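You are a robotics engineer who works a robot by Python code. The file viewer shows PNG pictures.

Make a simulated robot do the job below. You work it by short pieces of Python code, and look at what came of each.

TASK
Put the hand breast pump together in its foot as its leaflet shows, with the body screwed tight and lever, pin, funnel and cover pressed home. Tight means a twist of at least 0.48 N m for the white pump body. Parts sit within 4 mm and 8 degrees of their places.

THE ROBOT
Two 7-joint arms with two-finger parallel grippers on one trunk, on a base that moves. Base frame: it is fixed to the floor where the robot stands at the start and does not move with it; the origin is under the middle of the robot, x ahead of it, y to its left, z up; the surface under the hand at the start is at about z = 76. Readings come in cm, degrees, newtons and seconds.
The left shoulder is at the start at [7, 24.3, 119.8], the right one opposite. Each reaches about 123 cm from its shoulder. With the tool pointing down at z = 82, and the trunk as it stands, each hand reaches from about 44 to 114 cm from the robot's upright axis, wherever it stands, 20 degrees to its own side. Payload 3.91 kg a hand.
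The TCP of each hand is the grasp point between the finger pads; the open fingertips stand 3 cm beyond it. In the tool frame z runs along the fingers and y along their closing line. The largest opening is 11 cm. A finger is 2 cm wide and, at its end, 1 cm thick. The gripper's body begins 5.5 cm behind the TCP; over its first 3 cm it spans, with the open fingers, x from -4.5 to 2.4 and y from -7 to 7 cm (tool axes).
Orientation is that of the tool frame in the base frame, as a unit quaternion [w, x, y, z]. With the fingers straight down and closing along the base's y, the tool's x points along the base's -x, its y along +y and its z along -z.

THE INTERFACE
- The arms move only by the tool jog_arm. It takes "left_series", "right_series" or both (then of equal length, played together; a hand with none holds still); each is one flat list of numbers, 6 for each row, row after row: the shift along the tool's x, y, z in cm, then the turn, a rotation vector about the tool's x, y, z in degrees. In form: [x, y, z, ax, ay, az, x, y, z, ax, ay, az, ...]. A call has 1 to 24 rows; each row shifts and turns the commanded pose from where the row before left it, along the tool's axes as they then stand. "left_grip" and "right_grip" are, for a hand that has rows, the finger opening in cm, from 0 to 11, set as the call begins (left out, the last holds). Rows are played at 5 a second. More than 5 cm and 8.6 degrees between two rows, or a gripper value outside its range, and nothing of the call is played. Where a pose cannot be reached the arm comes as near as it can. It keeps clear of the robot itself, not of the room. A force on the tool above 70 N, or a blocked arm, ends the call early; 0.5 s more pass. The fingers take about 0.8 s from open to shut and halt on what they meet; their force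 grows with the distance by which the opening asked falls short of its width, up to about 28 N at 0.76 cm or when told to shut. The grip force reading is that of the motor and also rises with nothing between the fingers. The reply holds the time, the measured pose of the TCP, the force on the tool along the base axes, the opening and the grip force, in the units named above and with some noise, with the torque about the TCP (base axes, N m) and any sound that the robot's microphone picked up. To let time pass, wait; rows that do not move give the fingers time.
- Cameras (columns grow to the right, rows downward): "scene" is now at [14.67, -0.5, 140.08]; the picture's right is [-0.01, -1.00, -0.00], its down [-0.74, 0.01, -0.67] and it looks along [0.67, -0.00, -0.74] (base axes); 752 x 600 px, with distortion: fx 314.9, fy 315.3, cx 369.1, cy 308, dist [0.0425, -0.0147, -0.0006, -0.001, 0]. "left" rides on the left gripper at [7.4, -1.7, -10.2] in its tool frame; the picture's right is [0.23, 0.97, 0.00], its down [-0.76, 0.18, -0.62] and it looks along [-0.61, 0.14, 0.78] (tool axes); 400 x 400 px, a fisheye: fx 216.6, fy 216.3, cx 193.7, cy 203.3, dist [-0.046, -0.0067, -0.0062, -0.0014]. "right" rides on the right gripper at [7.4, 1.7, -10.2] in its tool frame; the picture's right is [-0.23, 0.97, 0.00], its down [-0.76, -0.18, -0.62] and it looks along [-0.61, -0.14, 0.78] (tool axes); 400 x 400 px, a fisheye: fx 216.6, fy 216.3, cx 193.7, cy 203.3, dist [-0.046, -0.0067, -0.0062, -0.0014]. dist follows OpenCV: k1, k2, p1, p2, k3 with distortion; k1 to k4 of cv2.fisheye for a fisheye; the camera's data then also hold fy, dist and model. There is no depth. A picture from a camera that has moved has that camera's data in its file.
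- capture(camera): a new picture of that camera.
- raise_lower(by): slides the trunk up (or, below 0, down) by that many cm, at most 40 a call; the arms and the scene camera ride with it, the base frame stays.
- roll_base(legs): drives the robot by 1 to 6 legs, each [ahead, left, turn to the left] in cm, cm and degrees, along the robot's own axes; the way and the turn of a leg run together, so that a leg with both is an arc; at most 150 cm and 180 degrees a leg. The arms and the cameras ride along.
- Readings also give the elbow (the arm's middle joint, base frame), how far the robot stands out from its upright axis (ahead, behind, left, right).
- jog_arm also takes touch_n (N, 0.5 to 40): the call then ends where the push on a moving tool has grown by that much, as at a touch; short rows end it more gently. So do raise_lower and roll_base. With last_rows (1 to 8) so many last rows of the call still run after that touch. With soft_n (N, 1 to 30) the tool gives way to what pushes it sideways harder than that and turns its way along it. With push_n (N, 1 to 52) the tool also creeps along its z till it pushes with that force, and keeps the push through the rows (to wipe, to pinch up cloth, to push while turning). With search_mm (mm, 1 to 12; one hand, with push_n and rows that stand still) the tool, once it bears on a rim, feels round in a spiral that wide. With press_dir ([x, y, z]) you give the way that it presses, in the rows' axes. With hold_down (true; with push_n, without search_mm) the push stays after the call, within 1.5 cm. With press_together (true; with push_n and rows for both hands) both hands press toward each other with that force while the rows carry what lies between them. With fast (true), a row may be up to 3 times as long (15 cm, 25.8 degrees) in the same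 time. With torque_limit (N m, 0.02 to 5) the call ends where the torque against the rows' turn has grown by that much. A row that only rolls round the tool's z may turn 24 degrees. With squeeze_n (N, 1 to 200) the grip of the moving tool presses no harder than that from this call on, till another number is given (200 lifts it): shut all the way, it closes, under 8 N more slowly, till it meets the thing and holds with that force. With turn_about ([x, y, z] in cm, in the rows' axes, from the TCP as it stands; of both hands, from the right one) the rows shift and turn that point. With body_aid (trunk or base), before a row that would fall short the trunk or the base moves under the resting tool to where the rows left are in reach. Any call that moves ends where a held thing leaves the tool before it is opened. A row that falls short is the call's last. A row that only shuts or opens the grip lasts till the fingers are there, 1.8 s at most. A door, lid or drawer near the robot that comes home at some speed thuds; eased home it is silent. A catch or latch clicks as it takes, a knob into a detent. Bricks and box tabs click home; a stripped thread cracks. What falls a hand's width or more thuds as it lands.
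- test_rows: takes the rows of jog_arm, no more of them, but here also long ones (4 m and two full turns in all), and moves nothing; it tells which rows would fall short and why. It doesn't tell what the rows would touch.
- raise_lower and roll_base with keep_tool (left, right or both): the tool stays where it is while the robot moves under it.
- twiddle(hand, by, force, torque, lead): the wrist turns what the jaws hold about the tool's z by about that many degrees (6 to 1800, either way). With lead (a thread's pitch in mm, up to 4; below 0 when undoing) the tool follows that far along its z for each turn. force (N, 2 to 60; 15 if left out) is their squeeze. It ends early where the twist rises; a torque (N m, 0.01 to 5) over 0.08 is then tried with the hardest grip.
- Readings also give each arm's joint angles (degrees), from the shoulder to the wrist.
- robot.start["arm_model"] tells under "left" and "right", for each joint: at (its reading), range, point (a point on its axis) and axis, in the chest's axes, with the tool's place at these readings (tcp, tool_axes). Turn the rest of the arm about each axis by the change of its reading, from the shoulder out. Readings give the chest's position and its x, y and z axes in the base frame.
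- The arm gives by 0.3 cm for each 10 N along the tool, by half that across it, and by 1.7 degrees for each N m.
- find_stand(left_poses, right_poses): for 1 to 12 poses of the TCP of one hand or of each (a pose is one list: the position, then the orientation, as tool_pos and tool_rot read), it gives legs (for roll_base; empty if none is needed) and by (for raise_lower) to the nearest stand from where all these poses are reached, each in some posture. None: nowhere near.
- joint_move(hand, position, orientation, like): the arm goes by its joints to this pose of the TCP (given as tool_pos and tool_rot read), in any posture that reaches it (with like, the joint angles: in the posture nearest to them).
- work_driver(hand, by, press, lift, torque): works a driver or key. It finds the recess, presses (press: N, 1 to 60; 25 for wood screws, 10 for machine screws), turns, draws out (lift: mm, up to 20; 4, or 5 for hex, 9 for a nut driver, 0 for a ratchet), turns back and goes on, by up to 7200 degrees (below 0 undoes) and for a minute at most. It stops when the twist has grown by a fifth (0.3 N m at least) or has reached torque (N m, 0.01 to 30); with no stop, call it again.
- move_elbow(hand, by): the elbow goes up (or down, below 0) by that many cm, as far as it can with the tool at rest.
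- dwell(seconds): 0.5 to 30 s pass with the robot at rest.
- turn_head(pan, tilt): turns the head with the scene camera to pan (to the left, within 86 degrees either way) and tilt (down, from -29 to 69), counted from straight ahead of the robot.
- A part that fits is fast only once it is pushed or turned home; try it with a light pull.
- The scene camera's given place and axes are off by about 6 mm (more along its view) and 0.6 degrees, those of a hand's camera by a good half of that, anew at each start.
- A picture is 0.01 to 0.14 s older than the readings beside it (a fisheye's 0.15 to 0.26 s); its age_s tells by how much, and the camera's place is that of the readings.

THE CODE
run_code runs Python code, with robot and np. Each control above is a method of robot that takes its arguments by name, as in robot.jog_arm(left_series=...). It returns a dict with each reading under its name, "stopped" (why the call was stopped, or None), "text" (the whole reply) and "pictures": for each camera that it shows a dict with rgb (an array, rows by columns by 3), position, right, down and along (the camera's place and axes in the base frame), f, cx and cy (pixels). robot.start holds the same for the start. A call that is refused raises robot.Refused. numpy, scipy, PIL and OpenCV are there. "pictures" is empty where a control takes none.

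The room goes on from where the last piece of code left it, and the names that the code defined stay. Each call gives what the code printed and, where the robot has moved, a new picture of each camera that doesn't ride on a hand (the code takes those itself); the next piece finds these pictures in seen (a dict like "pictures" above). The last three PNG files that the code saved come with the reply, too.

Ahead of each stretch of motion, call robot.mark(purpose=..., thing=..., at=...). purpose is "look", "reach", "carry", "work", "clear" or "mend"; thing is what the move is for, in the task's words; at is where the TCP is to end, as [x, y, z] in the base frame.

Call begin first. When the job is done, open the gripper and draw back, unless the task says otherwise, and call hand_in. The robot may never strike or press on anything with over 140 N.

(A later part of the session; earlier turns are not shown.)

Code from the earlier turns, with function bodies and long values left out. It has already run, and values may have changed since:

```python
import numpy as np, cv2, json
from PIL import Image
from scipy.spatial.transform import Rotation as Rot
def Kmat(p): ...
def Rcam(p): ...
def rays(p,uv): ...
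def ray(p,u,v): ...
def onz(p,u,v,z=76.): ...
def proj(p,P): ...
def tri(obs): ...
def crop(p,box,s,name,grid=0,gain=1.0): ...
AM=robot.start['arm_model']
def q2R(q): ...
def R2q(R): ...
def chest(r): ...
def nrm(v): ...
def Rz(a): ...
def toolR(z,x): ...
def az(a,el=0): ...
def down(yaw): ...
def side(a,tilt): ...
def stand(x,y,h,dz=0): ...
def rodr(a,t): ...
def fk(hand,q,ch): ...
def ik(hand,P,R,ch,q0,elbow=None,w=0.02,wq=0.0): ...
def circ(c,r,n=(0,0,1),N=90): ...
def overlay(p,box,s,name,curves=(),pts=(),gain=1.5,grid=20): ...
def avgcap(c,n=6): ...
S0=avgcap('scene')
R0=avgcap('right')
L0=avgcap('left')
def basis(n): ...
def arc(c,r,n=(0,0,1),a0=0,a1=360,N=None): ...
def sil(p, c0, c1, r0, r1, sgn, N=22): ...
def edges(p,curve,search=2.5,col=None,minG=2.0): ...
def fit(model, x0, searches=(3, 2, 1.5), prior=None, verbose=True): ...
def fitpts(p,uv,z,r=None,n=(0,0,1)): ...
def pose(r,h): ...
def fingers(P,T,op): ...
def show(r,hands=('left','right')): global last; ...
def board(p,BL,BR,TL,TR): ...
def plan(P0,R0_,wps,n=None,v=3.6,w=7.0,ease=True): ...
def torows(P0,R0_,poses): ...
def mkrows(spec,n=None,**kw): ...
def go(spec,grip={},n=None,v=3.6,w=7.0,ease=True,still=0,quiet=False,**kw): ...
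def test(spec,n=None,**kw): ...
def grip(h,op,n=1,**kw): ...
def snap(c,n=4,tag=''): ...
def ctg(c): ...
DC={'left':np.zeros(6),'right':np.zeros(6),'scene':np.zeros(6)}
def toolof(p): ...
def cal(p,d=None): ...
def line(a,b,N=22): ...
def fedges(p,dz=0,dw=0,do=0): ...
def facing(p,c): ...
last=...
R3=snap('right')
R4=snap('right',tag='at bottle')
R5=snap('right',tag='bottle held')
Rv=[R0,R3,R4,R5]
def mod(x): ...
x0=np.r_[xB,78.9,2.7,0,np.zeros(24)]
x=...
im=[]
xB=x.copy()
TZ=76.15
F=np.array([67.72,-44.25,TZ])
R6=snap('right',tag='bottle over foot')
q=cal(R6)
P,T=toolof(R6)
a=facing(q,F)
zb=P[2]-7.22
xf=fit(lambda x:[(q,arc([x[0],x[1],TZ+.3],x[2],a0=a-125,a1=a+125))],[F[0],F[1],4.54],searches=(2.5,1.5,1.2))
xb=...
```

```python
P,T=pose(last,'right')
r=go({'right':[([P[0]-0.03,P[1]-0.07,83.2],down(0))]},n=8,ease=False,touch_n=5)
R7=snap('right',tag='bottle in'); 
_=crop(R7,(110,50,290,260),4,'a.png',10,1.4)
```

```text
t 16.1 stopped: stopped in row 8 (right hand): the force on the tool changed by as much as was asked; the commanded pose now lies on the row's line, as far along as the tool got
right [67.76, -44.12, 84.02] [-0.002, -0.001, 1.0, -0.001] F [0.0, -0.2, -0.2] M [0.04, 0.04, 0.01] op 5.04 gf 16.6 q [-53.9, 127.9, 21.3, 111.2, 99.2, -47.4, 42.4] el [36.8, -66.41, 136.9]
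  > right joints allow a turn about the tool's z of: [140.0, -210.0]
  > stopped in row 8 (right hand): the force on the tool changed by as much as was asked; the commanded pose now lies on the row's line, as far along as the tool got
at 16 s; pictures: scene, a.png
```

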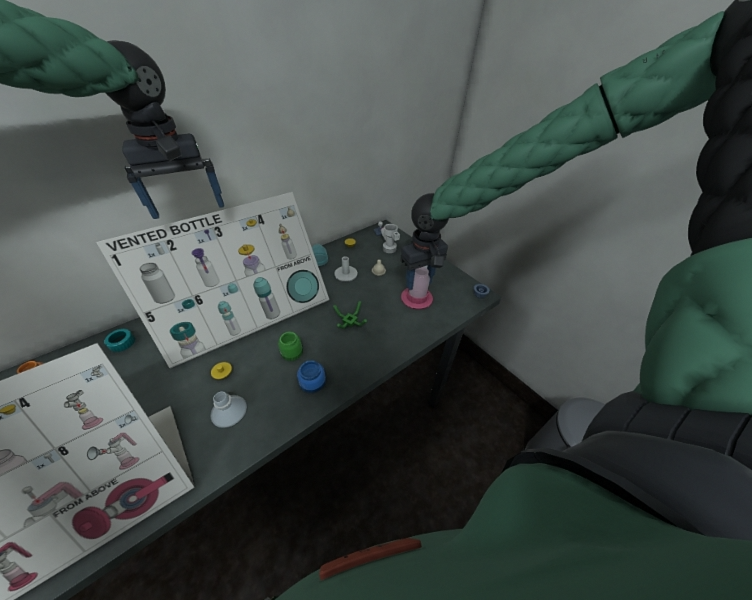

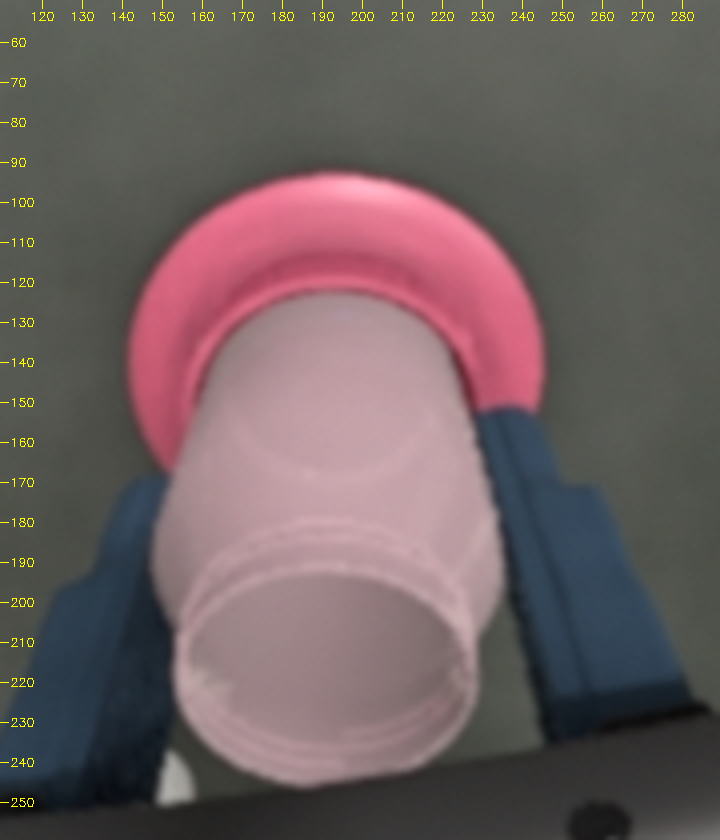

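```python
robot.mark(purpose='clear',thing='pink bottle',at=[67.7,-44.2,100])
grip('right',7.0)
P,T=pose(last,'right')
go({'right':[([P[0],P[1],91],down(0)),([70,-43.5,100],None)]},still=3)
R8=snap('right',tag='after bottle')
# ---- clearance model: obstacle points
def rect(a,b,c,n=22,m=16):
    a,b,c=map(lambda v:np.array(v,float),(a,b,c)); return np.array([a+(b-a)*s+(c-a)*t for s in np.linspace(0,1,n) for t in np.linspace(0,1,m)])
def cylp(x,y,r,h): return np.vstack([circ([x,y,z],r,N=12) for z in np.linspace(76,76+h,4)])
OBS={'pumpleaf':np.vstack([rect([34.8,60.3,76],[42.8,18.2,76],[50,63.2,102.3]),rect([34.8,60.3,76.3],[42.8,18.2,76.3],[53.5,64,76.3])]),
 'ventleaf':np.vstack([rect([72.3,21.2,76],[77.6,-20.9,76],[87.6,23.1,102.3]),rect([72.3,21.2,76.3],[77.6,-20.9,76.3],[91,23.5,76.3])]),
 'clearbottle':cylp(79.5,-55.5,3,14),'bluejar':cylp(54.5,-6.5,3.2,6.5),'greenjar':cylp(66,-5,3,6.5),'spider':cylp(67.5,-22.6,5,4.5),
 'whitestem':cylp(86.5,-29.7,3.6,7),'teat':cylp(85,-39.5,2.4,5),'tealcap':cylp(97,-24,3,7),'orange':cylp(77,42,2.6,9),'tan':cylp(81,53,2.4,8),
 'backwall':rect([123,-100,70],[82,90,70],[123,-100,170],60,25),'rightwall':rect([123,-91,70],[-30,-128,70],[123,-91,170],50,25),
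 'table':rect([58.1,-66.8,76],[29,72,76],[109.5,-56,76],60,22)}
def segd(Q,a,b):
    d=b-a; t=np.clip((Q-a)@d/(d@d),0,1); return np.linalg.norm(Q-a-t[:,None]*d,axis=1),t
def boxd(Q,P,T,lo,hi):
    c=(Q-P)@T; return np.linalg.norm(np.maximum(0,np.maximum(np.array(lo)-c,c-np.array(hi))),axis=1)
def handd(Q,P,T,hand,op=7):
    cy=1.7 if hand=='right' else -1.7
    d=[boxd(Q,P,T,[-4.5,-7,-8.5],[2.4,7,-5.5]),boxd(Q,P,T,[-4.8,-7,-13],[3.5,7,-8.5]),boxd(Q,P,T,[3,cy-2,-14],[10,cy+2,-9]),
       boxd(Q,P,T,[-1,op/2,-5.5],[1,op/2+1.5,3]),boxd(Q,P,T,[-1,-op/2-1.5,-5.5],[1,-op/2,3]),segd(Q,P-13*T[:,2],P-22*T[:,2])[0]-5]
    return np.min(d,0)
def clear(hand,q,ch,op=7,skip=(),obs=None):
    P,T,pts,_=fk(hand,q,ch); out={}
    for k,Q in (obs or OBS).items():
        if k in skip: continue
        d1=segd(Q,pts[1],pts[3])[0]-8; d2,t=segd(Q,pts[3],pts[5]); d2=d2-(6.5-2.2*t)
        ds=[d1.min(),d2.min(),handd(Q,P,T,hand,op).min()]; i=int(np.argmin(ds)); out[k]=(round(float(ds[i]),1),['upper','fore','hand'][i])
    return sorted([(v[0],k,v[1]) for k,v in out.items()])[:3]
_=crop(R8,(100,20,340,260),4,'a.png',20,1.4)
```

```text
t 16.8 stopped: None
right [67.68, -44.13, 83.86] [-0.002, -0.001, 1.0, 0.0] F [1.1, -0.3, -0.3] M [-0.01, 0.02, 0.02] op 7.04 gf 0.1 q [-53.9, 127.8, 21.3, 111.3, 99.2, -47.4, 42.4] el [36.67, -66.43, 137.05]
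  > left_mean force: [-0.04, -0.37, 0.19]
  > right_mean force: [-0.19, -0.02, -0.02]
  > right joints allow a turn about the tool's z of: [140.0, -210.0]
t 18.9 stopped: None
right [70.02, -43.53, 99.89] [0.002, 0.004, 1.0, -0.002] F [0.1, -1.0, 0.9] M [0.02, 0.02, 0.02] op 7.04 gf 0.1 q [-40.3, 126.5, 24.0, 111.6, 109.0, -60.5, 37.4] el [31.21, -66.85, 142.98]
  > left_mean force: [0.1, 0.06, -0.16]
  > right_mean force: [0.16, 0.21, 0.3]
  > right joints allow a turn about the tool's z of: [150.0, -210.0]
at 19 s; pictures: scene, a.png
```

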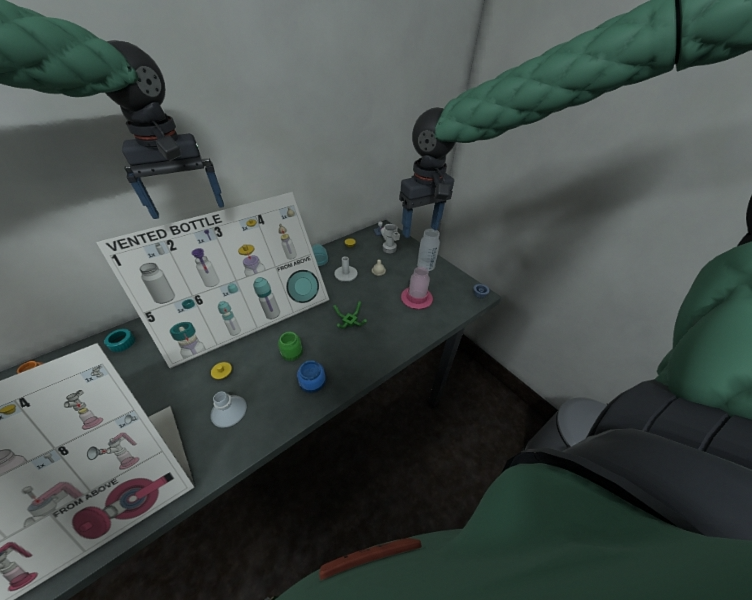

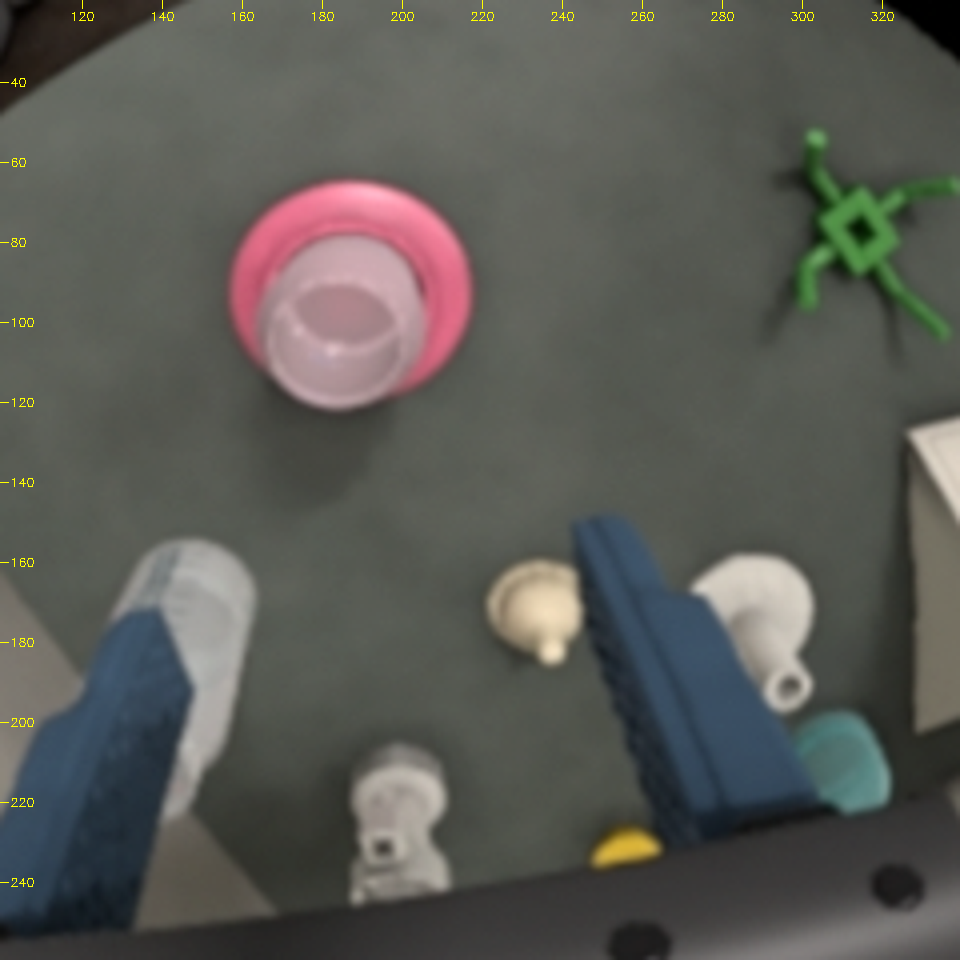

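```python
S3=snap('scene',8)
crop(S3,(300,190,420,300),10,'a.png',10,1.8)
c0=cal(R0); c3=cal(R3); c8=cal(R8)
print('floor corner',onz(c0,158.5,174,0).round(1),onz(c0,158.5,174,8).round(1),onz(c3,156,186,8).round(1))
def vline(obs):
    A=[];b=[]
    for p,u,v in obs:
        d=ray(p,u,v); n=nrm([-d[1],d[0],0])[:2]; A.append(n); b.append(n@p['position'][:2])
    return np.linalg.lstsq(np.array(A),np.array(b),rcond=None)[0]
print('room corner',vline([(c0,143,245),(c0,150,205),(S3,481,20),(S3,464,120),(S0,700,60),(S0,640,140)]))
print('table corners',onz(c0,118.5,59,TZ).round(1),onz(S0,645,350).round(1),onz(S0,525,225.5).round(1),onz(S0,450,235).round(1),onz(S0,262,261).round(1),onz(cal(L0),330,164).round(1),onz(cal(L0),398,175).round(1))
print('valve',tri([(S0,477.5,239),(c8,256,234)]))
print('body socket',tri([(S0,533,242.3),(c0,268,210),(c8,195.3,231.3)]))
print('cup',tri([(S0,529,235),(c0,267.5,223.5)]))
_=crop(S0,(500,215,550,270),20,'b.png',5,1.4)
```

```text
floor corner [122.1 -91.    0. ] [117.9 -88.5   8. ] [118.7 -88.2   8. ]
room corner [117.44798333 -87.70087992]
table corners [ 58.  -66.9  76.2] [ 58.3 -66.7  76. ] [111.2 -56.2  76. ] [106.1 -28.9  76. ] [92.9 32.8 76. ] [88.3 43.5 76. ] [79.1 82.3 76. ]
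valve (array([ 99.42926843, -36.25217446,  78.40226119]), [[0.3, 1.6], [0.8, 2.1]])
body socket (array([ 88.33146072, -47.65561628,  84.93017079]), [[0.4, 2.0], [1.0, 1.5], [0.3, 1.6]])
cup (array([ 91.93915611, -47.72716747,  84.95555726]), [[0.3, 1.7], [1.0, 2.5]])
at 19 s; pictures: a.png, b.png
```

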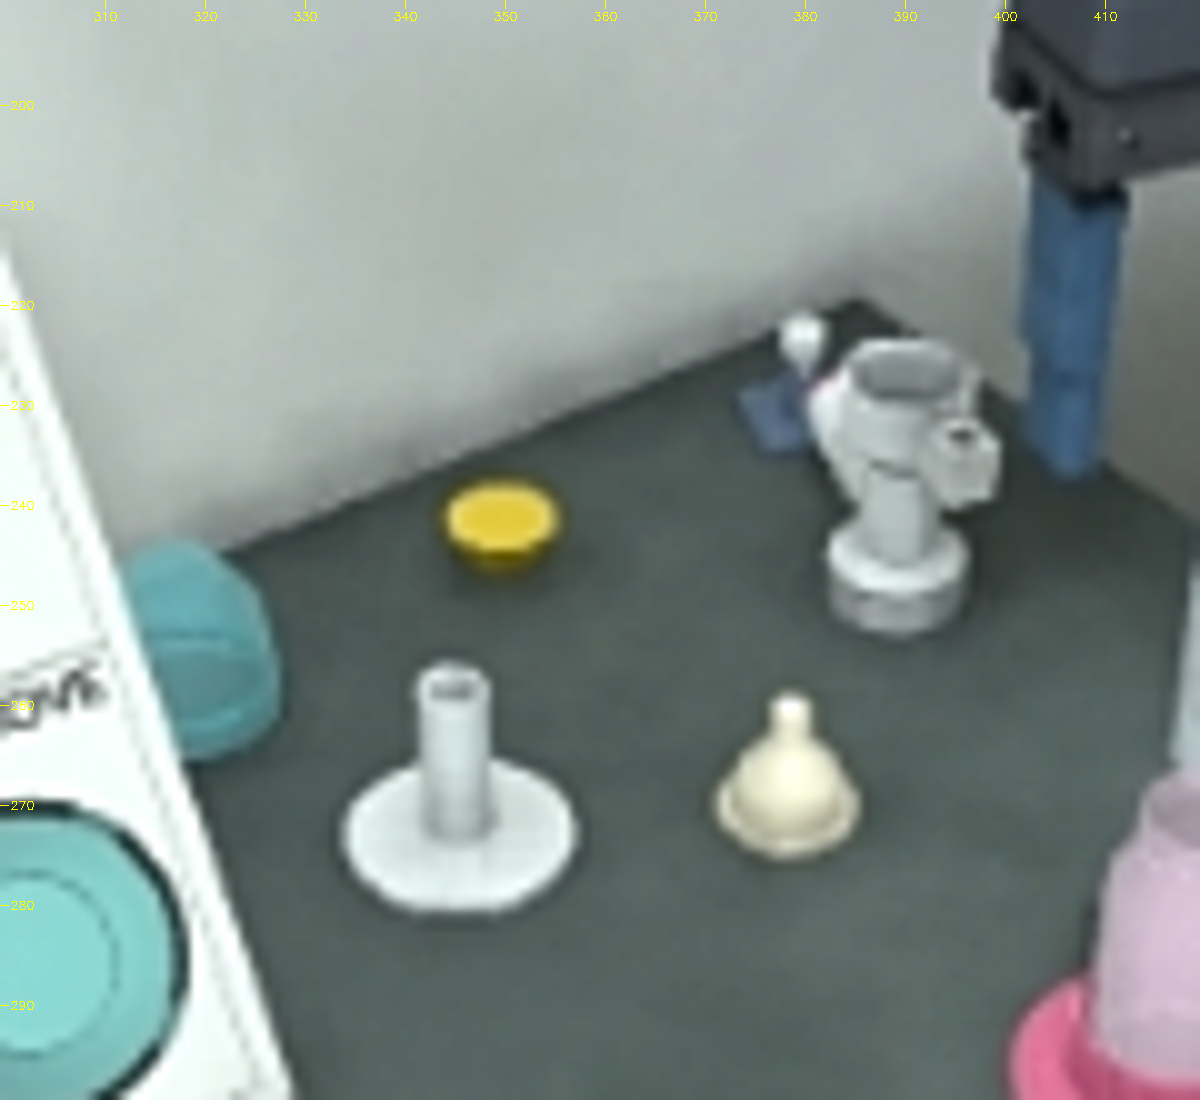

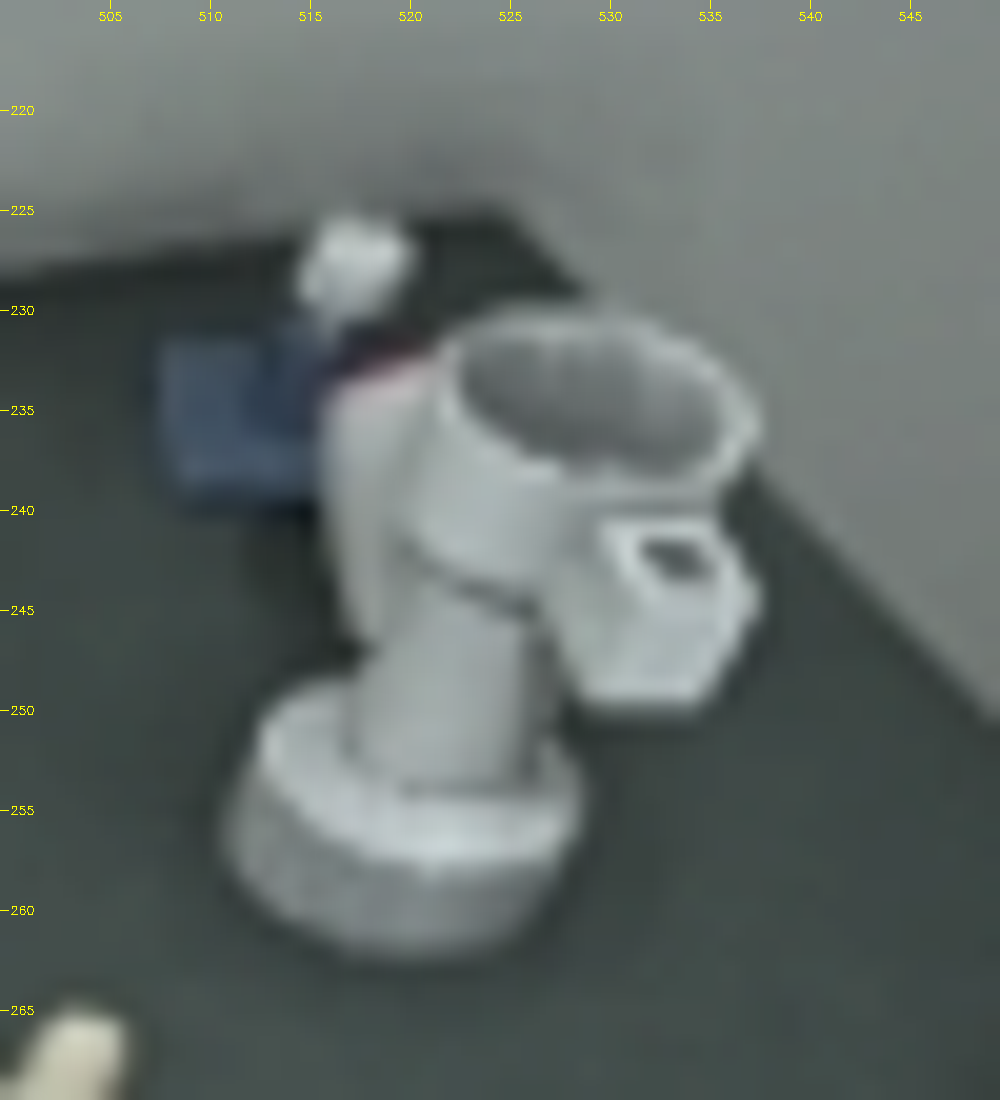

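```python
u12=az(12.2); v12=az(102.2); C0=np.array([117.5,-87.7,70.])
OBS['backwall']=rect(C0,C0+180*v12,C0+[0,0,100],90,50); OBS['rightwall']=rect(C0,C0-150*u12,C0+[0,0,100],60,30)
OBS['table']=rect([58.,-66.9,76.1],np.array([58.,-66.9,76.1])+150*v12,[110.5,-56,76.1],75,27)
OBS['bottle']=cylp(67.7,-44.2,2.7,10)
def tilted(yaw,t): return toolR(az(yaw,-90+t),-az(yaw))
qRreg=[92,30,-115,90,95,-68,46]; qLhold=[110,15,-135,115,-10,-60,-100]
key=[('right','valve',[99.5,-36.3,80],tilted(12,8),[110,122],qRreg),('right','pin',[103,-49,83],tilted(12,8),[110,122],qRreg),('right','diaph',[61.6,-62,80],down(0),[105,120],qRreg),('right','top',F+[0,0,19],down(0),[115,128],qRreg),
('left','hold',F+[0,0,6],side(-40,12),[100,112,124],qLhold),('left','press',F+[0,0,17]+9*az(140,25),side(-40,25),[112,124],qLhold),
('left','lever',[66.7,43,79.5],down(0),[125,138],[100,40,-110,100,100,-60,50]),('left','cover',[67,59,80],down(0),[125,138],[100,40,-110,100,100,-60,50])]
for s_ in [(8,-12,0,0),(8,-12,-8,0),(8,-12,0,12)]:
    ch=stand(*s_); print('stand',s_)
    for h,n,P,R,ezs,q0 in key:
        for ez in ezs:
            q,ep,er,pts=ik(h,P,R,ch,q0,ez+s_[3]*0.7)
            print('  ',n,q.round(0),round(ep,1),'el',pts[3].round(0),clear(h,q,ch,skip=('bottle','table') if n in('hold','top') else ('table',))[:2])
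```

```text
stand (8, -12, 0, 0)
   valve [ 78.  38. -93.  80.  78. -71.  32.] 0.0 el [ 59. -67. 110.] [(3.0, 'backwall', 'hand'), (3.6, 'tealcap', 'hand')]
   valve [  95.   33. -123.   80.   96.  -55.   33.] 0.0 el [ 62. -64. 122.] [(3.0, 'backwall', 'hand'), (3.6, 'tealcap', 'hand')]
   pin [ 76.  43. -87.  72.  80. -74.  18.] 0.0 el [ 56. -71. 110.] [(2.4, 'backwall', 'hand'), (9.8, 'clearbottle', 'fore')]
   pin [  96.   39. -121.   72.  101.  -58.   18.] 0.0 el [ 59. -68. 122.] [(2.4, 'backwall', 'hand'), (10.2, 'clearbottle', 'hand')]
   diaph [  5.  75. -21. 122.  69. -85.  36.] 0.0 el [ 20. -89. 105.] [(8.3, 'bottle', 'hand'), (10.1, 'clearbottle', 'hand')]
   diaph [ 105.   82. -132.  122.   77.  -66.   42.] 0.0 el [ 26. -90. 120.] [(8.3, 'bottle', 'hand'), (9.6, 'rightwall', 'upper')]
   top [ 78.  67. -83. 126.  84. -89.  59.] 0.0 el [ 39. -85. 115.] [(9.7, 'clearbottle', 'hand'), (11.3, 'rightwall', 'upper')]
   top [ 113.   64. -123.  126.   90.  -74.   60.] 0.0 el [ 40. -84. 128.] [(9.7, 'clearbottle', 'hand'), (12.3, 'rightwall', 'upper')]
   hold [  70.    6. -111.  107.  -19.  -66.  -80.] 0.0 el [ 65.  14. 100.] [(-0.9, 'pumpleaf', 'upper'), (4.7, 'spider', 'hand')]
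   hold [  84.   -1. -124.  107.  -14.  -71.  -62.] 0.0 el [ 68.   8. 112.] [(4.7, 'spider', 'hand'), (8.7, 'pumpleaf', 'upper')]
   hold [  98.  -13. -137.  107.   -7.  -75.  -42.] 0.0 el [ 67.  -2. 124.] [(4.7, 'spider', 'hand'), (9.8, 'teat', 'hand')]
   press [  83.   10. -103.  126.   10.  -76.  -89.] 0.0 el [ 68.  17. 112.] [(3.9, 'pumpleaf', 'upper'), (9.7, 'bottle', 'hand')]
   press [  96.    5. -113.  126.   12.  -73.  -73.] 0.0 el [ 69.  14. 124.] [(9.7, 'bottle', 'hand'), (14.2, 'pumpleaf', 'upper')]
   lever [ 116.   77. -145.  112.   84.  -61.   34.] 0.0 el [ 29.  64. 123.] [(-0.5, 'pumpleaf', 'fore'), (3.2, 'orange', 'hand')]
   lever [ 116.   77. -145.  112.   84.  -61.   34.] 0.0 el [ 29.  64. 123.] [(-0.5, 'pumpleaf', 'fore'), (3.2, 'orange', 'hand')]
   cover [ 120.   85. -145.   99.   88.  -65.   13.] 0.0 el [ 22.  66. 120.] [(-0.8, 'pumpleaf', 'fore'), (7.3, 'tan', 'hand')]
   cover [ 120.   85. -145.   99.   88.  -65.   13.] 0.0 el [ 22.  66. 120.] [(-0.8, 'pumpleaf', 'fore'), (7.3, 'tan', 'hand')]
stand (8, -12, -8, 0)
   valve [ 79.  27. -95.  73.  80. -70.  28.] 0.0 el [ 57. -65. 110.] [(3.0, 'backwall', 'hand'), (3.6, 'tealcap', 'hand')]
   valve [  95.   22. -124.   73.  101.  -54.   28.] 0.0 el [ 60. -61. 122.] [(3.0, 'backwall', 'hand'), (3.6, 'tealcap', 'hand')]
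   pin [ 78.  31. -89.  65.  81. -73.  15.] 0.0 el [ 55. -68. 110.] [(2.4, 'backwall', 'hand'), (9.8, 'clearbottle', 'fore')]
   pin [  95.   27. -123.   65.  106.  -57.   14.] 0.0 el [ 57. -66. 122.] [(2.4, 'backwall', 'hand'), (10.2, 'clearbottle', 'hand')]
   diaph [ 41.  70. -58. 118.  70. -85.  37.] 0.0 el [ 20. -89. 105.] [(8.3, 'bottle', 'hand'), (10.1, 'clearbottle', 'hand')]
   diaph [  96.   70. -122.  118.   79.  -66.   42.] 0.0 el [ 25. -90. 120.] [(8.3, 'bottle', 'hand'), (9.7, 'rightwall', 'upper')]
   top [ 81.  56. -86. 122.  84. -89.  57.] 0.0 el [ 38. -84. 115.] [(9.7, 'clearbottle', 'hand'), (12.2, 'rightwall', 'upper')]
   top [ 107.   53. -116.  122.   92.  -74.   58.] 0.0 el [ 39. -83. 128.] [(9.7, 'clearbottle', 'hand'), (13.2, 'rightwall', 'upper')]
   hold [  70.   14. -110.  111.  -20.  -70.  -79.] 0.0 el [ 69.  13. 100.] [(0.4, 'pumpleaf', 'upper'), (4.7, 'spider', 'hand')]
   hold [  84.    7. -124.  111.  -15.  -75.  -62.] 0.0 el [ 72.   7. 112.] [(4.7, 'spider', 'hand'), (9.8, 'pumpleaf', 'upper')]
   hold [  98.   -5. -139.  111.   -7.  -79.  -42.] 0.0 el [ 70.  -4. 124.] [(4.7, 'spider', 'hand'), (9.8, 'teat', 'hand')]
   press [  83.   17. -103.  129.    9.  -80.  -87.] 0.0 el [ 72.  16. 112.] [(5.2, 'pumpleaf', 'upper'), (9.7, 'bottle', 'hand')]
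   press [  96.   13. -114.  129.   12.  -77.  -72.] 0.0 el [ 72.  12. 124.] [(9.7, 'bottle', 'hand'), (14.7, 'pumpleaf', 'upper')]
   lever [ -6.  98. -25. 115.  83. -58.  34.] 0.0 el [ 29.  64. 125.] [(0.1, 'pumpleaf', 'fore'), (3.2, 'orange', 'hand')]
   lever [-30. 116. -16. 115.  95. -37.  34.] 0.0 el [ 39.  57. 138.] [(3.2, 'orange', 'hand'), (4.0, 'pumpleaf', 'fore')]
   cover [ 30.  99. -62. 101.  92. -58.  12.] 0.0 el [ 25.  64. 125.] [(0.9, 'pumpleaf', 'fore'), (7.3, 'tan', 'hand')]
   cover [-21. 115. -30. 101. 113. -37.   6.] 0.0 el [ 36.  59. 138.] [(5.6, 'pumpleaf', 'fore'), (7.3, 'tan', 'hand')]
stand (8, -12, 0, 12)
   valve [  74.   34. -101.   72.   79.  -60.   31.] 0.0 el [ 60. -64. 118.] [(3.0, 'backwall', 'hand'), (3.6, 'tealcap', 'hand')]
   valve [  92.   26. -134.   72.  103.  -42.   30.] 0.0 el [ 64. -58. 130.] [(3.0, 'backwall', 'hand'), (3.6, 'tealcap', 'hand')]
   pin [ 73.  39. -94.  65.  81. -63.  16.] 0.0 el [ 57. -68. 118.] [(2.4, 'backwall', 'hand'), (10.2, 'clearbottle', 'hand')]
   pin [  92.   33. -132.   65.  109.  -46.   14.] 0.0 el [ 62. -64. 130.] [(2.4, 'backwall', 'hand'), (10.2, 'clearbottle', 'hand')]
   diaph [  9.  72. -36. 115.  62. -75.  36.] 0.0 el [ 21. -87. 113.] [(8.3, 'bottle', 'hand'), (10.1, 'clearbottle', 'hand')]
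   diaph [  86.   76. -125.  115.   70.  -55.   45.] 0.0 el [ 31. -88. 128.] [(8.3, 'bottle', 'hand'), (9.8, 'rightwall', 'upper')]
   top [ 71.  66. -89. 123.  74. -80.  59.] 0.0 el [ 39. -84. 123.] [(9.7, 'clearbottle', 'hand'), (12.0, 'rightwall', 'upper')]
   top [ 104.   60. -129.  123.   81.  -64.   62.] 0.0 el [ 44. -82. 136.] [(9.7, 'clearbottle', 'hand'), (13.0, 'rightwall', 'upper')]
   hold [  67.    3. -119.   97.  -28.  -65.  -69.] 0.0 el [ 64.  11. 108.] [(4.6, 'pumpleaf', 'upper'), (4.7, 'spider', 'hand')]
   hold [  81.   -8. -136.   97.  -19.  -72.  -49.] 0.0 el [ 67.   2. 120.] [(4.7, 'spider', 'hand'), (9.8, 'teat', 'hand')]
   hold [  88.  -17. -145.   97.  -13.  -76.  -38.] 0.0 el [ 66.  -6. 127.] [(4.7, 'spider', 'hand'), (9.8, 'teat', 'hand')]
   press [  80.    7. -114.  120.   -1.  -73.  -80.] 0.0 el [ 68.  16. 120.] [(9.7, 'bottle', 'hand'), (12.6, 'pumpleaf', 'upper')]
   press [  93.   -0. -126.  120.    2.  -73.  -62.] 0.0 el [ 69.   9. 132.] [(9.7, 'bottle', 'hand'), (15.4, 'spider', 'hand')]
   lever [ 102.   70. -145.  105.   81.  -47.   37.] 0.0 el [ 36.  62. 133.] [(2.8, 'pumpleaf', 'fore'), (3.2, 'orange', 'hand')]
   lever [ 102.   70. -145.  105.   81.  -47.   37.] 0.0 el [ 36.  62. 133.] [(2.8, 'pumpleaf', 'fore'), (3.2, 'orange', 'hand')]
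   cover [ 104.   76. -145.   92.   92.  -48.   13.] 0.0 el [ 30.  64. 132.] [(3.5, 'pumpleaf', 'fore'), (7.3, 'tan', 'hand')]
   cover [ 104.   76. -145.   92.   92.  -48.   13.] 0.0 el [ 30.  64. 132.] [(3.5, 'pumpleaf', 'fore'), (7.3, 'tan', 'hand')]
at 19 s; pictures: none, as the robot has not moved
```

```python
def jpath(hand,q0,q1,ch,n=10,op=7,skip=('table',)):
    for t in np.linspace(0,1,n+1):
        q=np.array(q0)*(1-t)+np.array(q1)*t; P,T,pts,_=fk(hand,q,ch)
        print('  %.1f'%t,P.round(0),'z',T[:,2].round(2),'el',pts[3].round(0),clear(hand,q,ch,op,skip)[:2])
ch=stand(3,-14,-6)
HAZ=-38;HT=10
pre=F+[0,0,6.2]-11*az(HAZ)+[0,0,6]
qa,ep,er,pts=ik('left',pre,side(HAZ,HT+5),ch,qLhold,118); print(pre,qa.round(0),ep)
jpath('left',last['left_joint angles'],qa,ch,op=11)
qh,ep,er,pts=ik('left',F+[0,0,6.2]-1.2*az(HAZ),side(HAZ,HT),ch,qa,None,wq=0.001); print(qh.round(0),ep,pts[3].round(0),clear('left',qh,ch))
qb,ep,er,pts=ik('right',[94,-38.5,99],tilted(12,8),ch,qRreg,124); print(qb.round(0),ep)
jpath('right',last['right_joint angles'],qb,ch)
for dz in (15,25):
  for n,P in (('lever',[66.7,43,79.5]),('cover',[67,59,80])):
    c2=stand(3,-14,-6,dz); q,ep,er,pts=ik('left',P,down(0),c2,[100,50,-130,100,90,-50,30],125+dz); print(dz,n,q.round(0),round(ep,1),pts[3].round(0),clear('left',q,c2,skip=('table',)))
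```

```text
[ 59.05188171 -37.47772377  88.35      ] [  90.   12. -125.  125.  -10.  -80.  -63.] 5.501476264107827e-07
  0.0 [ 85. -18. 111.] z [ 0.01 -0.   -1.  ] el [ 58.  21. 147.] [(7.6, 'ventleaf', 'hand'), (10.6, 'backwall', 'hand')]
  0.1 [ 84. -17. 105.] z [ 0.11  0.14 -0.98] el [ 59.  20. 144.] [(3.7, 'ventleaf', 'hand'), (10.7, 'backwall', 'hand')]
  0.2 [ 83. -17. 101.] z [ 0.23  0.23 -0.95] el [ 61.  19. 142.] [(1.2, 'ventleaf', 'hand'), (11.3, 'backwall', 'hand')]
  0.3 [ 83. -18.  97.] z [ 0.37  0.27 -0.89] el [ 62.  18. 139.] [(0.0, 'ventleaf', 'hand'), (11.7, 'backwall', 'hand')]
  0.4 [ 81. -19.  93.] z [ 0.5   0.25 -0.83] el [ 63.  17. 136.] [(0.1, 'ventleaf', 'hand'), (8.5, 'spider', 'hand')]
  0.5 [ 80. -22.  91.] z [ 0.63  0.18 -0.76] el [ 64.  16. 133.] [(3.2, 'ventleaf', 'hand'), (6.0, 'spider', 'hand')]
  0.6 [ 77. -25.  89.] z [ 0.73  0.06 -0.68] el [ 65.  15. 130.] [(4.2, 'spider', 'hand'), (4.8, 'ventleaf', 'hand')]
  0.7 [ 74. -28.  87.] z [ 0.8  -0.09 -0.59] el [ 66.  14. 127.] [(2.8, 'spider', 'hand'), (5.7, 'ventleaf', 'hand')]
  0.8 [ 70. -31.  87.] z [ 0.83 -0.26 -0.5 ] el [ 66.  13. 124.] [(2.5, 'spider', 'hand'), (3.3, 'bottle', 'hand')]
  0.9 [ 65. -35.  87.] z [ 0.81 -0.43 -0.39] el [ 66.  12. 121.] [(1.5, 'bottle', 'hand'), (4.3, 'spider', 'hand')]
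  1.0 [ 59. -37.  88.] z [ 0.76 -0.59 -0.26] el [ 66.  11. 118.] [(7.3, 'bottle', 'hand'), (7.7, 'spider', 'hand')]
[  86.    7. -126.  109.  -17.  -73.  -59.] 3.4945469836924654e-05 [ 66.   7. 113.] [(0.8, 'bottle', 'hand'), (2.8, 'table', 'hand'), (5.0, 'spider', 'hand')]
[  96.   32. -102.   81.   92.  -75.   31.] 3.9963926434766015e-07
  0.0 [ 67. -65. 101.] z [ 0.01 -0.01 -1.  ] el [ 27. -84. 143.] [(11.8, 'clearbottle', 'hand'), (14.8, 'rightwall', 'upper')]
  0.1 [ 63. -77. 103.] z [ 0.08  0.   -1.  ] el [ 17. -88. 141.] [(12.9, 'rightwall', 'upper'), (21.6, 'clearbottle', 'hand')]
  0.2 [ 59. -86. 101.] z [ 0.14  0.06 -0.99] el [  9. -91. 135.] [(5.1, 'rightwall', 'hand'), (29.7, 'clearbottle', 'hand')]
  0.3 [ 57. -90.  96.] z [ 0.17  0.15 -0.97] el [  5. -93. 126.] [(1.3, 'rightwall', 'hand'), (32.8, 'clearbottle', 'hand')]
  0.4 [ 58. -89.  89.] z [ 0.19  0.26 -0.95] el [  6. -93. 118.] [(1.5, 'rightwall', 'hand'), (30.8, 'clearbottle', 'hand')]
  0.5 [ 63. -83.  84.] z [ 0.19  0.37 -0.91] el [ 10. -92. 110.] [(4.1, 'rightwall', 'hand'), (23.6, 'clearbottle', 'hand')]
  0.6 [ 70. -74.  81.] z [ 0.15  0.44 -0.89] el [ 18. -90. 105.] [(9.4, 'rightwall', 'hand'), (12.5, 'clearbottle', 'hand')]
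  0.7 [ 77. -64.  82.] z [ 0.1   0.45 -0.89] el [ 28. -87. 104.] [(0.6, 'clearbottle', 'hand'), (11.9, 'rightwall', 'upper')]
  0.8 [ 84. -54.  85.] z [ 0.06  0.38 -0.92] el [ 38. -82. 107.] [(0.0, 'clearbottle', 'hand'), (7.1, 'teat', 'hand')]
  0.9 [ 90. -45.  91.] z [ 0.06  0.24 -0.97] el [ 46. -76. 114.] [(7.0, 'clearbottle', 'hand'), (8.1, 'teat', 'hand')]
  1.0 [ 94. -38.  99.] z [ 0.14  0.03 -0.99] el [ 52. -69. 124.] [(8.9, 'backwall', 'hand'), (12.6, 'ventleaf', 'hand')]
15 lever [  99.   73. -145.   98.   85.  -44.   32.] 0.0 [ 35.  58. 135.] [(2.9, 'pumpleaf', 'fore'), (3.2, 'orange', 'hand'), (7.9, 'tan', 'hand')]
15 cover [ 100.   78. -145.   84.   99.  -45.    7.] 0.0 [ 31.  60. 134.] [(4.0, 'pumpleaf', 'fore'), (7.3, 'tan', 'hand'), (8.8, 'orange', 'hand')]
25 lever [  88.   65. -145.   90.   88.  -33.   32.] 0.0 [ 42.  54. 141.] [(3.2, 'orange', 'hand'), (4.7, 'pumpleaf', 'fore'), (7.9, 'tan', 'hand')]
25 cover [  86.   69. -145.   75.  111.  -33.    2.] 0.0 [ 38.  56. 140.] [(6.4, 'pumpleaf', 'fore'), (7.3, 'tan', 'hand'), (8.8, 'orange', 'hand')]
at 19 s; pictures: none, as the robot has not moved
```

```python
ch0=chest(last); q0=np.array(last['right_joint angles'])
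def jstats(hand,q0,q1,ch):
    Ps=np.array([fk(hand,q0*(1-t)+q1*t,ch)[0] for t in np.linspace(0,1,21)])
    return segd(Ps,Ps[0],Ps[-1])[0].max(), min(Ps[0,2],Ps[-1,2])-Ps[:,2].min(), np.linalg.norm(np.diff(Ps,axis=0),axis=1).sum()
for Bp in ([58,-62,102],[64,-60,102],[70,-58,104],[76,-54,106],[70,-58,112]):
    for ez in (102,110,118,128):
        q,ep,er,pts=ik('right',Bp,down(6),ch0,[50,60,-60,110,85,-85,30],ez)
        print(Bp,ez,q.round(0),round(ep,1),pts[3].round(0),np.round(jstats('right',q0,q,ch0),1))
```

```text
[58, -62, 102] 102 [ 147.   90. -145.  113.   91.  -92.   17.] 0.0 [ 11. -78. 120.] [15.8  3.7 64.8]
[58, -62, 102] 110 [ 147.   90. -145.  113.   91.  -92.   17.] 0.0 [ 11. -78. 120.] [15.8  3.7 64.7]
[58, -62, 102] 118 [ 106.   90. -104.  113.   91.  -91.   17.] 0.0 [ 11. -78. 120.] [12.1  0.7 52.8]
[58, -62, 102] 128 [ -1.  99.  -4. 113.  96. -81.  16.] 0.0 [ 11. -77. 128.] [ 3.3  0.  23.4]
[64, -60, 102] 102 [  26.   68.   -9.  108.   75. -113.   16.] 0.0 [ 20. -74. 102.] [ 8.   0.  35.7]
[64, -60, 102] 110 [  35.   76.  -26.  108.   83. -103.   18.] 0.0 [ 18. -76. 110.] [ 8.3  0.  36.3]
[64, -60, 102] 118 [ 74.  83. -71. 108.  89. -94.  19.] 0.0 [ 17. -77. 118.] [12.6  0.3 46.7]
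[64, -60, 102] 128 [ 140.   79. -145.  108.   96.  -82.   18.] 0.0 [ 17. -77. 127.] [17.1  6.9 64.9]
[70, -58, 104] 102 [  43.   65.  -25.  101.   75. -113.   17.] 0.0 [ 26. -73. 104.] [14.4  0.  45.2]
[70, -58, 104] 110 [  53.   71.  -41.  101.   81. -106.   18.] 0.0 [ 25. -74. 110.] [15.1  0.  46.6]
[70, -58, 104] 118 [ 81.  76. -76. 101.  89. -96.  19.] 0.0 [ 23. -76. 118.] [17.9  0.8 53.6]
[70, -58, 104] 128 [ 124.   74. -128.  101.   98.  -84.   18.] 0.0 [ 23. -75. 128.] [20.9  6.5 65.4]
[76, -54, 106] 102 [  56.   61.  -38.   96.   75. -113.   19.] 0.0 [ 32. -70. 106.] [22.4  0.  55.9]
[76, -54, 106] 110 [  63.   64.  -48.   96.   80. -108.   20.] 0.0 [ 32. -71. 110.] [22.8  0.1 56.8]
[76, -54, 106] 118 [ 84.  68. -76.  96.  88. -98.  21.] 0.0 [ 30. -73. 118.] [24.5  2.  61.1]
[76, -54, 106] 128 [ 114.   67. -116.   96.   99.  -86.   20.] 0.0 [ 30. -73. 128.] [26.5  6.5 69. ]
[70, -58, 112] 102 [  61.   70.  -40.  100.   84. -113.   19.] 0.0 [ 27. -74. 112.] [15.8  0.  47.3]
[70, -58, 112] 110 [  61.   70.  -40.  100.   84. -113.   19.] 0.0 [ 27. -74. 112.] [15.8  0.  47.3]
[70, -58, 112] 118 [  80.   74.  -65.  100.   90. -105.   19.] 0.0 [ 25. -75. 118.] [17.8  0.  51.8]
[70, -58, 112] 128 [ 123.   74. -117.  100.   99.  -93.   18.] 0.0 [ 23. -75. 128.] [21.8  0.8 63.7]
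at 19 s; pictures: none, as the robot has not moved
```

```python
robot.mark(purpose='reach',thing='yellow valve',at=[99.5,-36.3,80.3])
q,ep,er,pts=ik('right',[70,-58,104],down(6),ch0,[50,60,-60,110,85,-85,30],113); print(q.round(0))
try:
    r=robot.joint_move(hand='right',position=[70,-58,104],orientation=R2q(down(6)),like=[float(v) for v in q]); show(r)
except robot.Refused as e: print('refused',e)
```

```text
[  61.   74.  -52.  101.   84. -102.   19.]
t 26.1 stopped: None
left [82.69, 5.06, 109.72] [0.0, 0.001, 1.0, 0.001] F [0.1, 0.3, 0.3] M [-0.03, -0.02, -0.02] op 11.03 gf 0.2 q [124.3, 21.1, -128.7, 91.9, 123.3, -67.6, 53.0] el [50.81, 40.94, 146.35]
right [70.03, -58.07, 104.01] [0.001, -0.052, 0.999, 0.002] F [0.3, -0.1, 0.5] M [-0.02, -0.04, 0.03] op 7.04 gf 0.0 q [61.1, 74.3, -50.3, 103.2, 85.0, -102.5, 19.8] el [23.36, -75.57, 113.02]
at 26 s; pictures: scene
```

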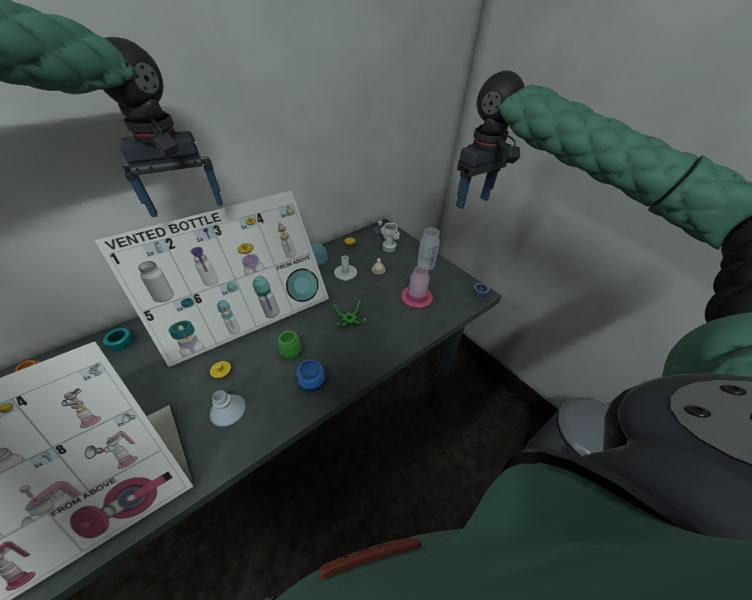

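```python
RV=tilted(12,7)
wp=[([82,-50,102],None),([92,-41.5,96.5],RV)]
wp[0]=([82,-50,102],tilted(9,3))
test({'right':wp+[([98.4,-36.5,88],RV),([99.5,-36.3,80.3],RV)]})
go({'right':wp},grip={'right':6.0},still=3)
R9=snap('right',6,tag='way to valve')
print(clear('right',last['right_joint angles'],chest(last)))
_=crop(R9,(60,30,340,260),5,'a.png',20,1.4)
```

```text
15 rows; every row is in reach
t 28.9 stopped: None
right [92.07, -41.44, 96.33] [0.059, -0.106, 0.993, 0.004] F [0.7, -0.3, 0.0] M [-0.03, -0.03, 0.0] op 6.02 gf 0.0 q [66.4, 46.6, -55.3, 82.0, 68.8, -96.9, 15.5] el [43.82, -61.33, 105.23]
  > left_mean force: [0.07, -0.05, 0.2]
  > right_mean force: [-0.01, -0.41, -0.14]
  > right joints allow a turn about the tool's z of: [170.0, -190.0]
[(11.8, 'whitestem', 'hand'), (12.1, 'backwall', 'hand'), (13.2, 'clearbottle', 'hand')]
at 29 s; pictures: scene, a.png
```

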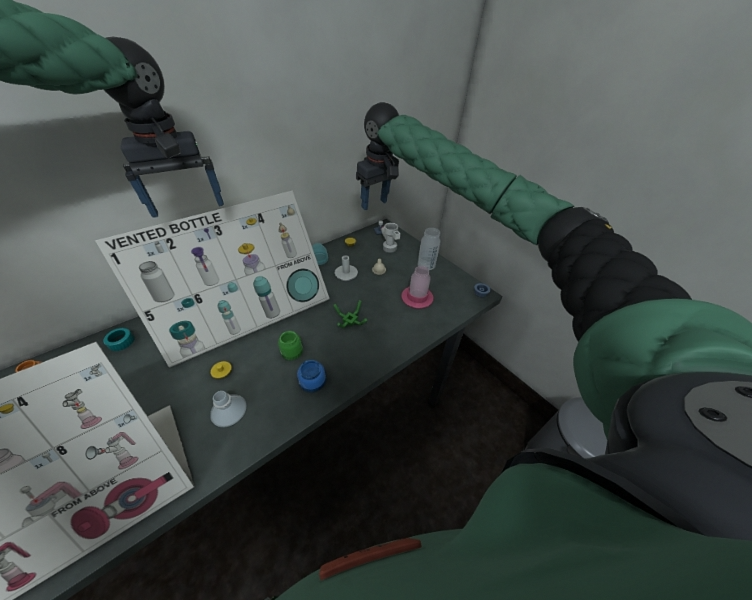

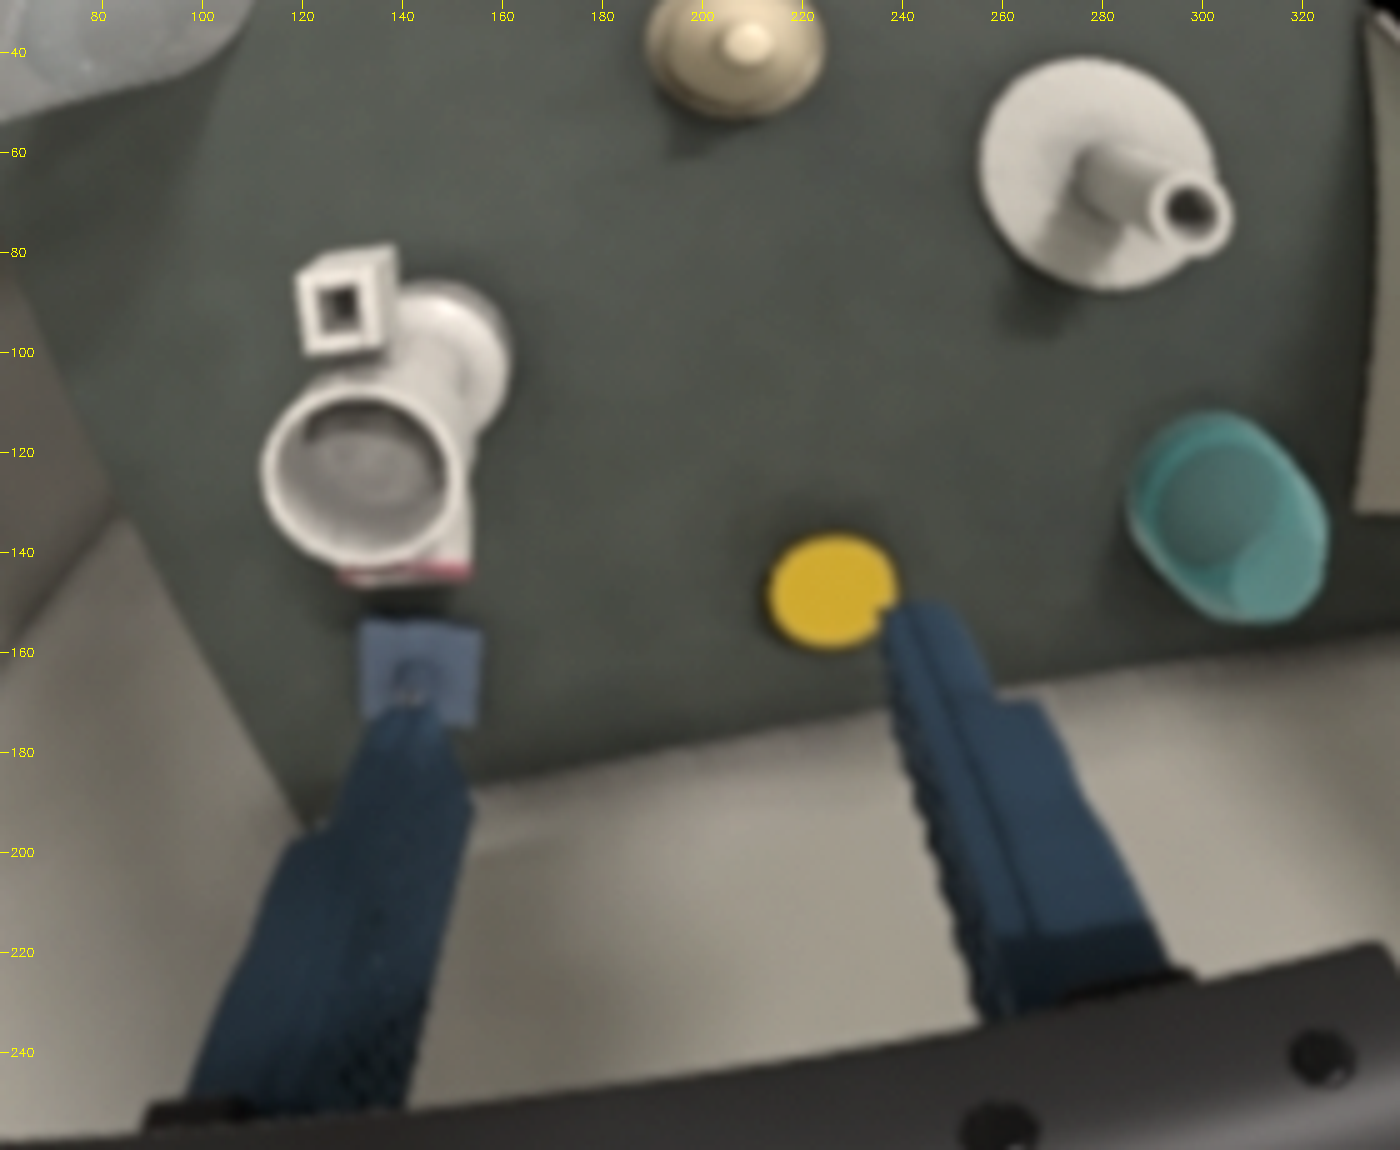

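```python
def follow(hand,q0,poses,ch,sub=3):
    q=np.array(q0,float); out=[]; rg=np.array(AM[hand]['range'])
    for P,R in poses:
        for it in range(6):
            p,T,pts,axs=fk(hand,q,ch)
            e=np.r_[np.array(P)-p,20*Rot.from_matrix(R@T.T).as_rotvec()]
            J=np.r_[np.cross(axs,p-pts).T,20*axs.T]
            fr=np.ones(7,bool)
            for _ in range(3):
                dq=np.zeros(7); Jf=J[:,fr]; dq[fr]=np.degrees(Jf.T@np.linalg.solve(Jf@Jf.T+0.05*np.eye(6),e))
                bad=((q+dq<rg[:,0]+2)|(q+dq>rg[:,1]-2))&fr
                if not bad.any(): break
                fr&=~bad
            q=q+dq*(0.5 if it<2 else 1)
        out.append(q.copy())
    return out
def sim(hand,wps,op=7,skip=('table',),every=2,q0=None,start=None,ch=None,obs=None):
    ch=ch or chest(last); q0=last[hand+'_joint angles'] if q0 is None else q0
    ps=plan(*(start or pose(last,hand)),wps); qs=follow(hand,q0,ps,ch)
    for i,(q,(P,R)) in enumerate(zip(qs,ps)):
        if i%every==0 or i==len(qs)-1:
            p,T,pts,_=fk(hand,q,ch); print('  ',i,P.round(0),q.round(0),'err',np.linalg.norm(p-P).round(1),'el',pts[3].round(0),clear(hand,q,ch,op,skip,obs)[:2])
    return qs[-1]
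sim('right',wp,q0=[61.1,74.3,-50.3,103.2,85.0,-102.5,19.8],start=(np.array([70,-58,104.]),down(6)),every=20)
c9=cal(R9)
print('valve',tri([(c9,226.3,147.7),(c8,256,234.5)]),tri([(c9,226.3,147.7),(S0,477.5,239)]))
print('socket',tri([(c9,127.3,90.7),(c0,268,210),(c8,195.3,231.3)]))
print('cup',tri([(c9,131.7,124.5),(c0,267.5,223.5)]))
print('holder',onz(c9,144,164,TZ+.4).round(1),'back edge',onz(c9,160,186,TZ).round(1),onz(c9,230,172.5,TZ).round(1),onz(c9,330,157.5,TZ).round(1))
sim('right',[([98.4,-36.5,88],RV),([99.5,-36.3,80.3],RV)])
```

```text
0 [ 71. -57. 104.] [  62.   72.  -51.  101.   84. -103.   19.] err 0.0 el [ 25. -75. 112.] [(12.0, 'clearbottle', 'hand'), (16.0, 'bottle', 'hand')]
   9 [ 92. -42.  96.] [ 67.  46. -57.  80.  69. -96.  15.] err 0.0 el [ 44. -61. 106.] [(11.3, 'backwall', 'hand'), (11.4, 'whitestem', 'hand')]
valve (array([ 99.70063423, -36.29982075,  77.65414189]), [[0.0, 0.0], [-0.0, 0.0]]) (array([ 99.33904689, -36.27160994,  78.77383888]), [[1.5, 1.7], [0.7, 0.8]])
socket (array([ 88.44171439, -47.73303052,  84.4292058 ]), [[0.3, -0.3], [-0.1, 0.2], [-0.1, 0.0]])
cup (array([ 92.42235779, -47.791729  ,  84.02089899]), [[1.2, -1.4], [-0.5, 0.9]])
holder [103.1 -49.3  76.6] back edge [108.3 -47.2  76.2] [105.5 -35.   76.2] [101.3 -15.5  76.2]
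   0 [ 93. -41.  96.] [ 67.  44. -56.  78.  68. -96.  14.] err 0.0 el [ 45. -60. 105.] [(10.1, 'backwall', 'hand'), (10.4, 'whitestem', 'hand')]
   2 [ 97. -37.  91.] [ 67.  39. -58.  70.  65. -92.  13.] err 0.0 el [ 49. -55. 103.] [(5.4, 'backwall', 'hand'), (7.2, 'tealcap', 'hand')]
   4 [ 99. -36.  85.] [ 65.  36. -59.  65.  64. -88.  11.] err 0.0 el [ 49. -53. 101.] [(3.5, 'backwall', 'hand'), (4.5, 'tealcap', 'hand')]
   6 [100. -36.  80.] [ 63.  34. -60.  62.  63. -84.   9.] err 0.0 el [ 49. -52. 100.] [(2.9, 'backwall', 'hand'), (3.8, 'tealcap', 'hand')]
at 29 s; pictures: none, as the robot has not moved
```

```python
V=np.array([99.70,-36.30,77.65])
go({'right':[(V-RV[:,2]*10.5,RV),(V-RV[:,2]*6.0,RV)]},grip={'right':5.6},v=3,still=3)
R10=snap('right',6,tag='over valve'); c10=cal(R10)
xv=fit(lambda x:[(c,arc(x[:3],x[3],a0=a0,a1=a1),[1,0.6,-1]) for c,a0,a1 in ((c9,130,400),(c10,0,360))],[*V,1.85])
_=overlay(c10,(20,60,320,260),5,'a.png',[arc(xv[:3],xv[3])],gain=1.4)
```

```text
t 31.0 stopped: None
right [98.98, -36.39, 83.47] [0.062, -0.103, 0.993, 0.007] F [-0.3, -0.6, -0.3] M [0.01, -0.04, 0.06] op 5.63 gf 0.0 q [64.1, 36.7, -59.7, 67.2, 63.8, -86.8, 12.3] el [48.54, -54.16, 101.18]
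  > left_mean force: [0.23, -0.32, 0.07]
  > right_mean force: [0.22, -0.23, -0.25]
  > right joints allow a turn about the tool's z of: [210.0, -180.0]
fit [ 99.993 -36.231  77.46    1.923] rms 0.41 n [54, 72]
at 31 s; pictures: scene, a.png
```

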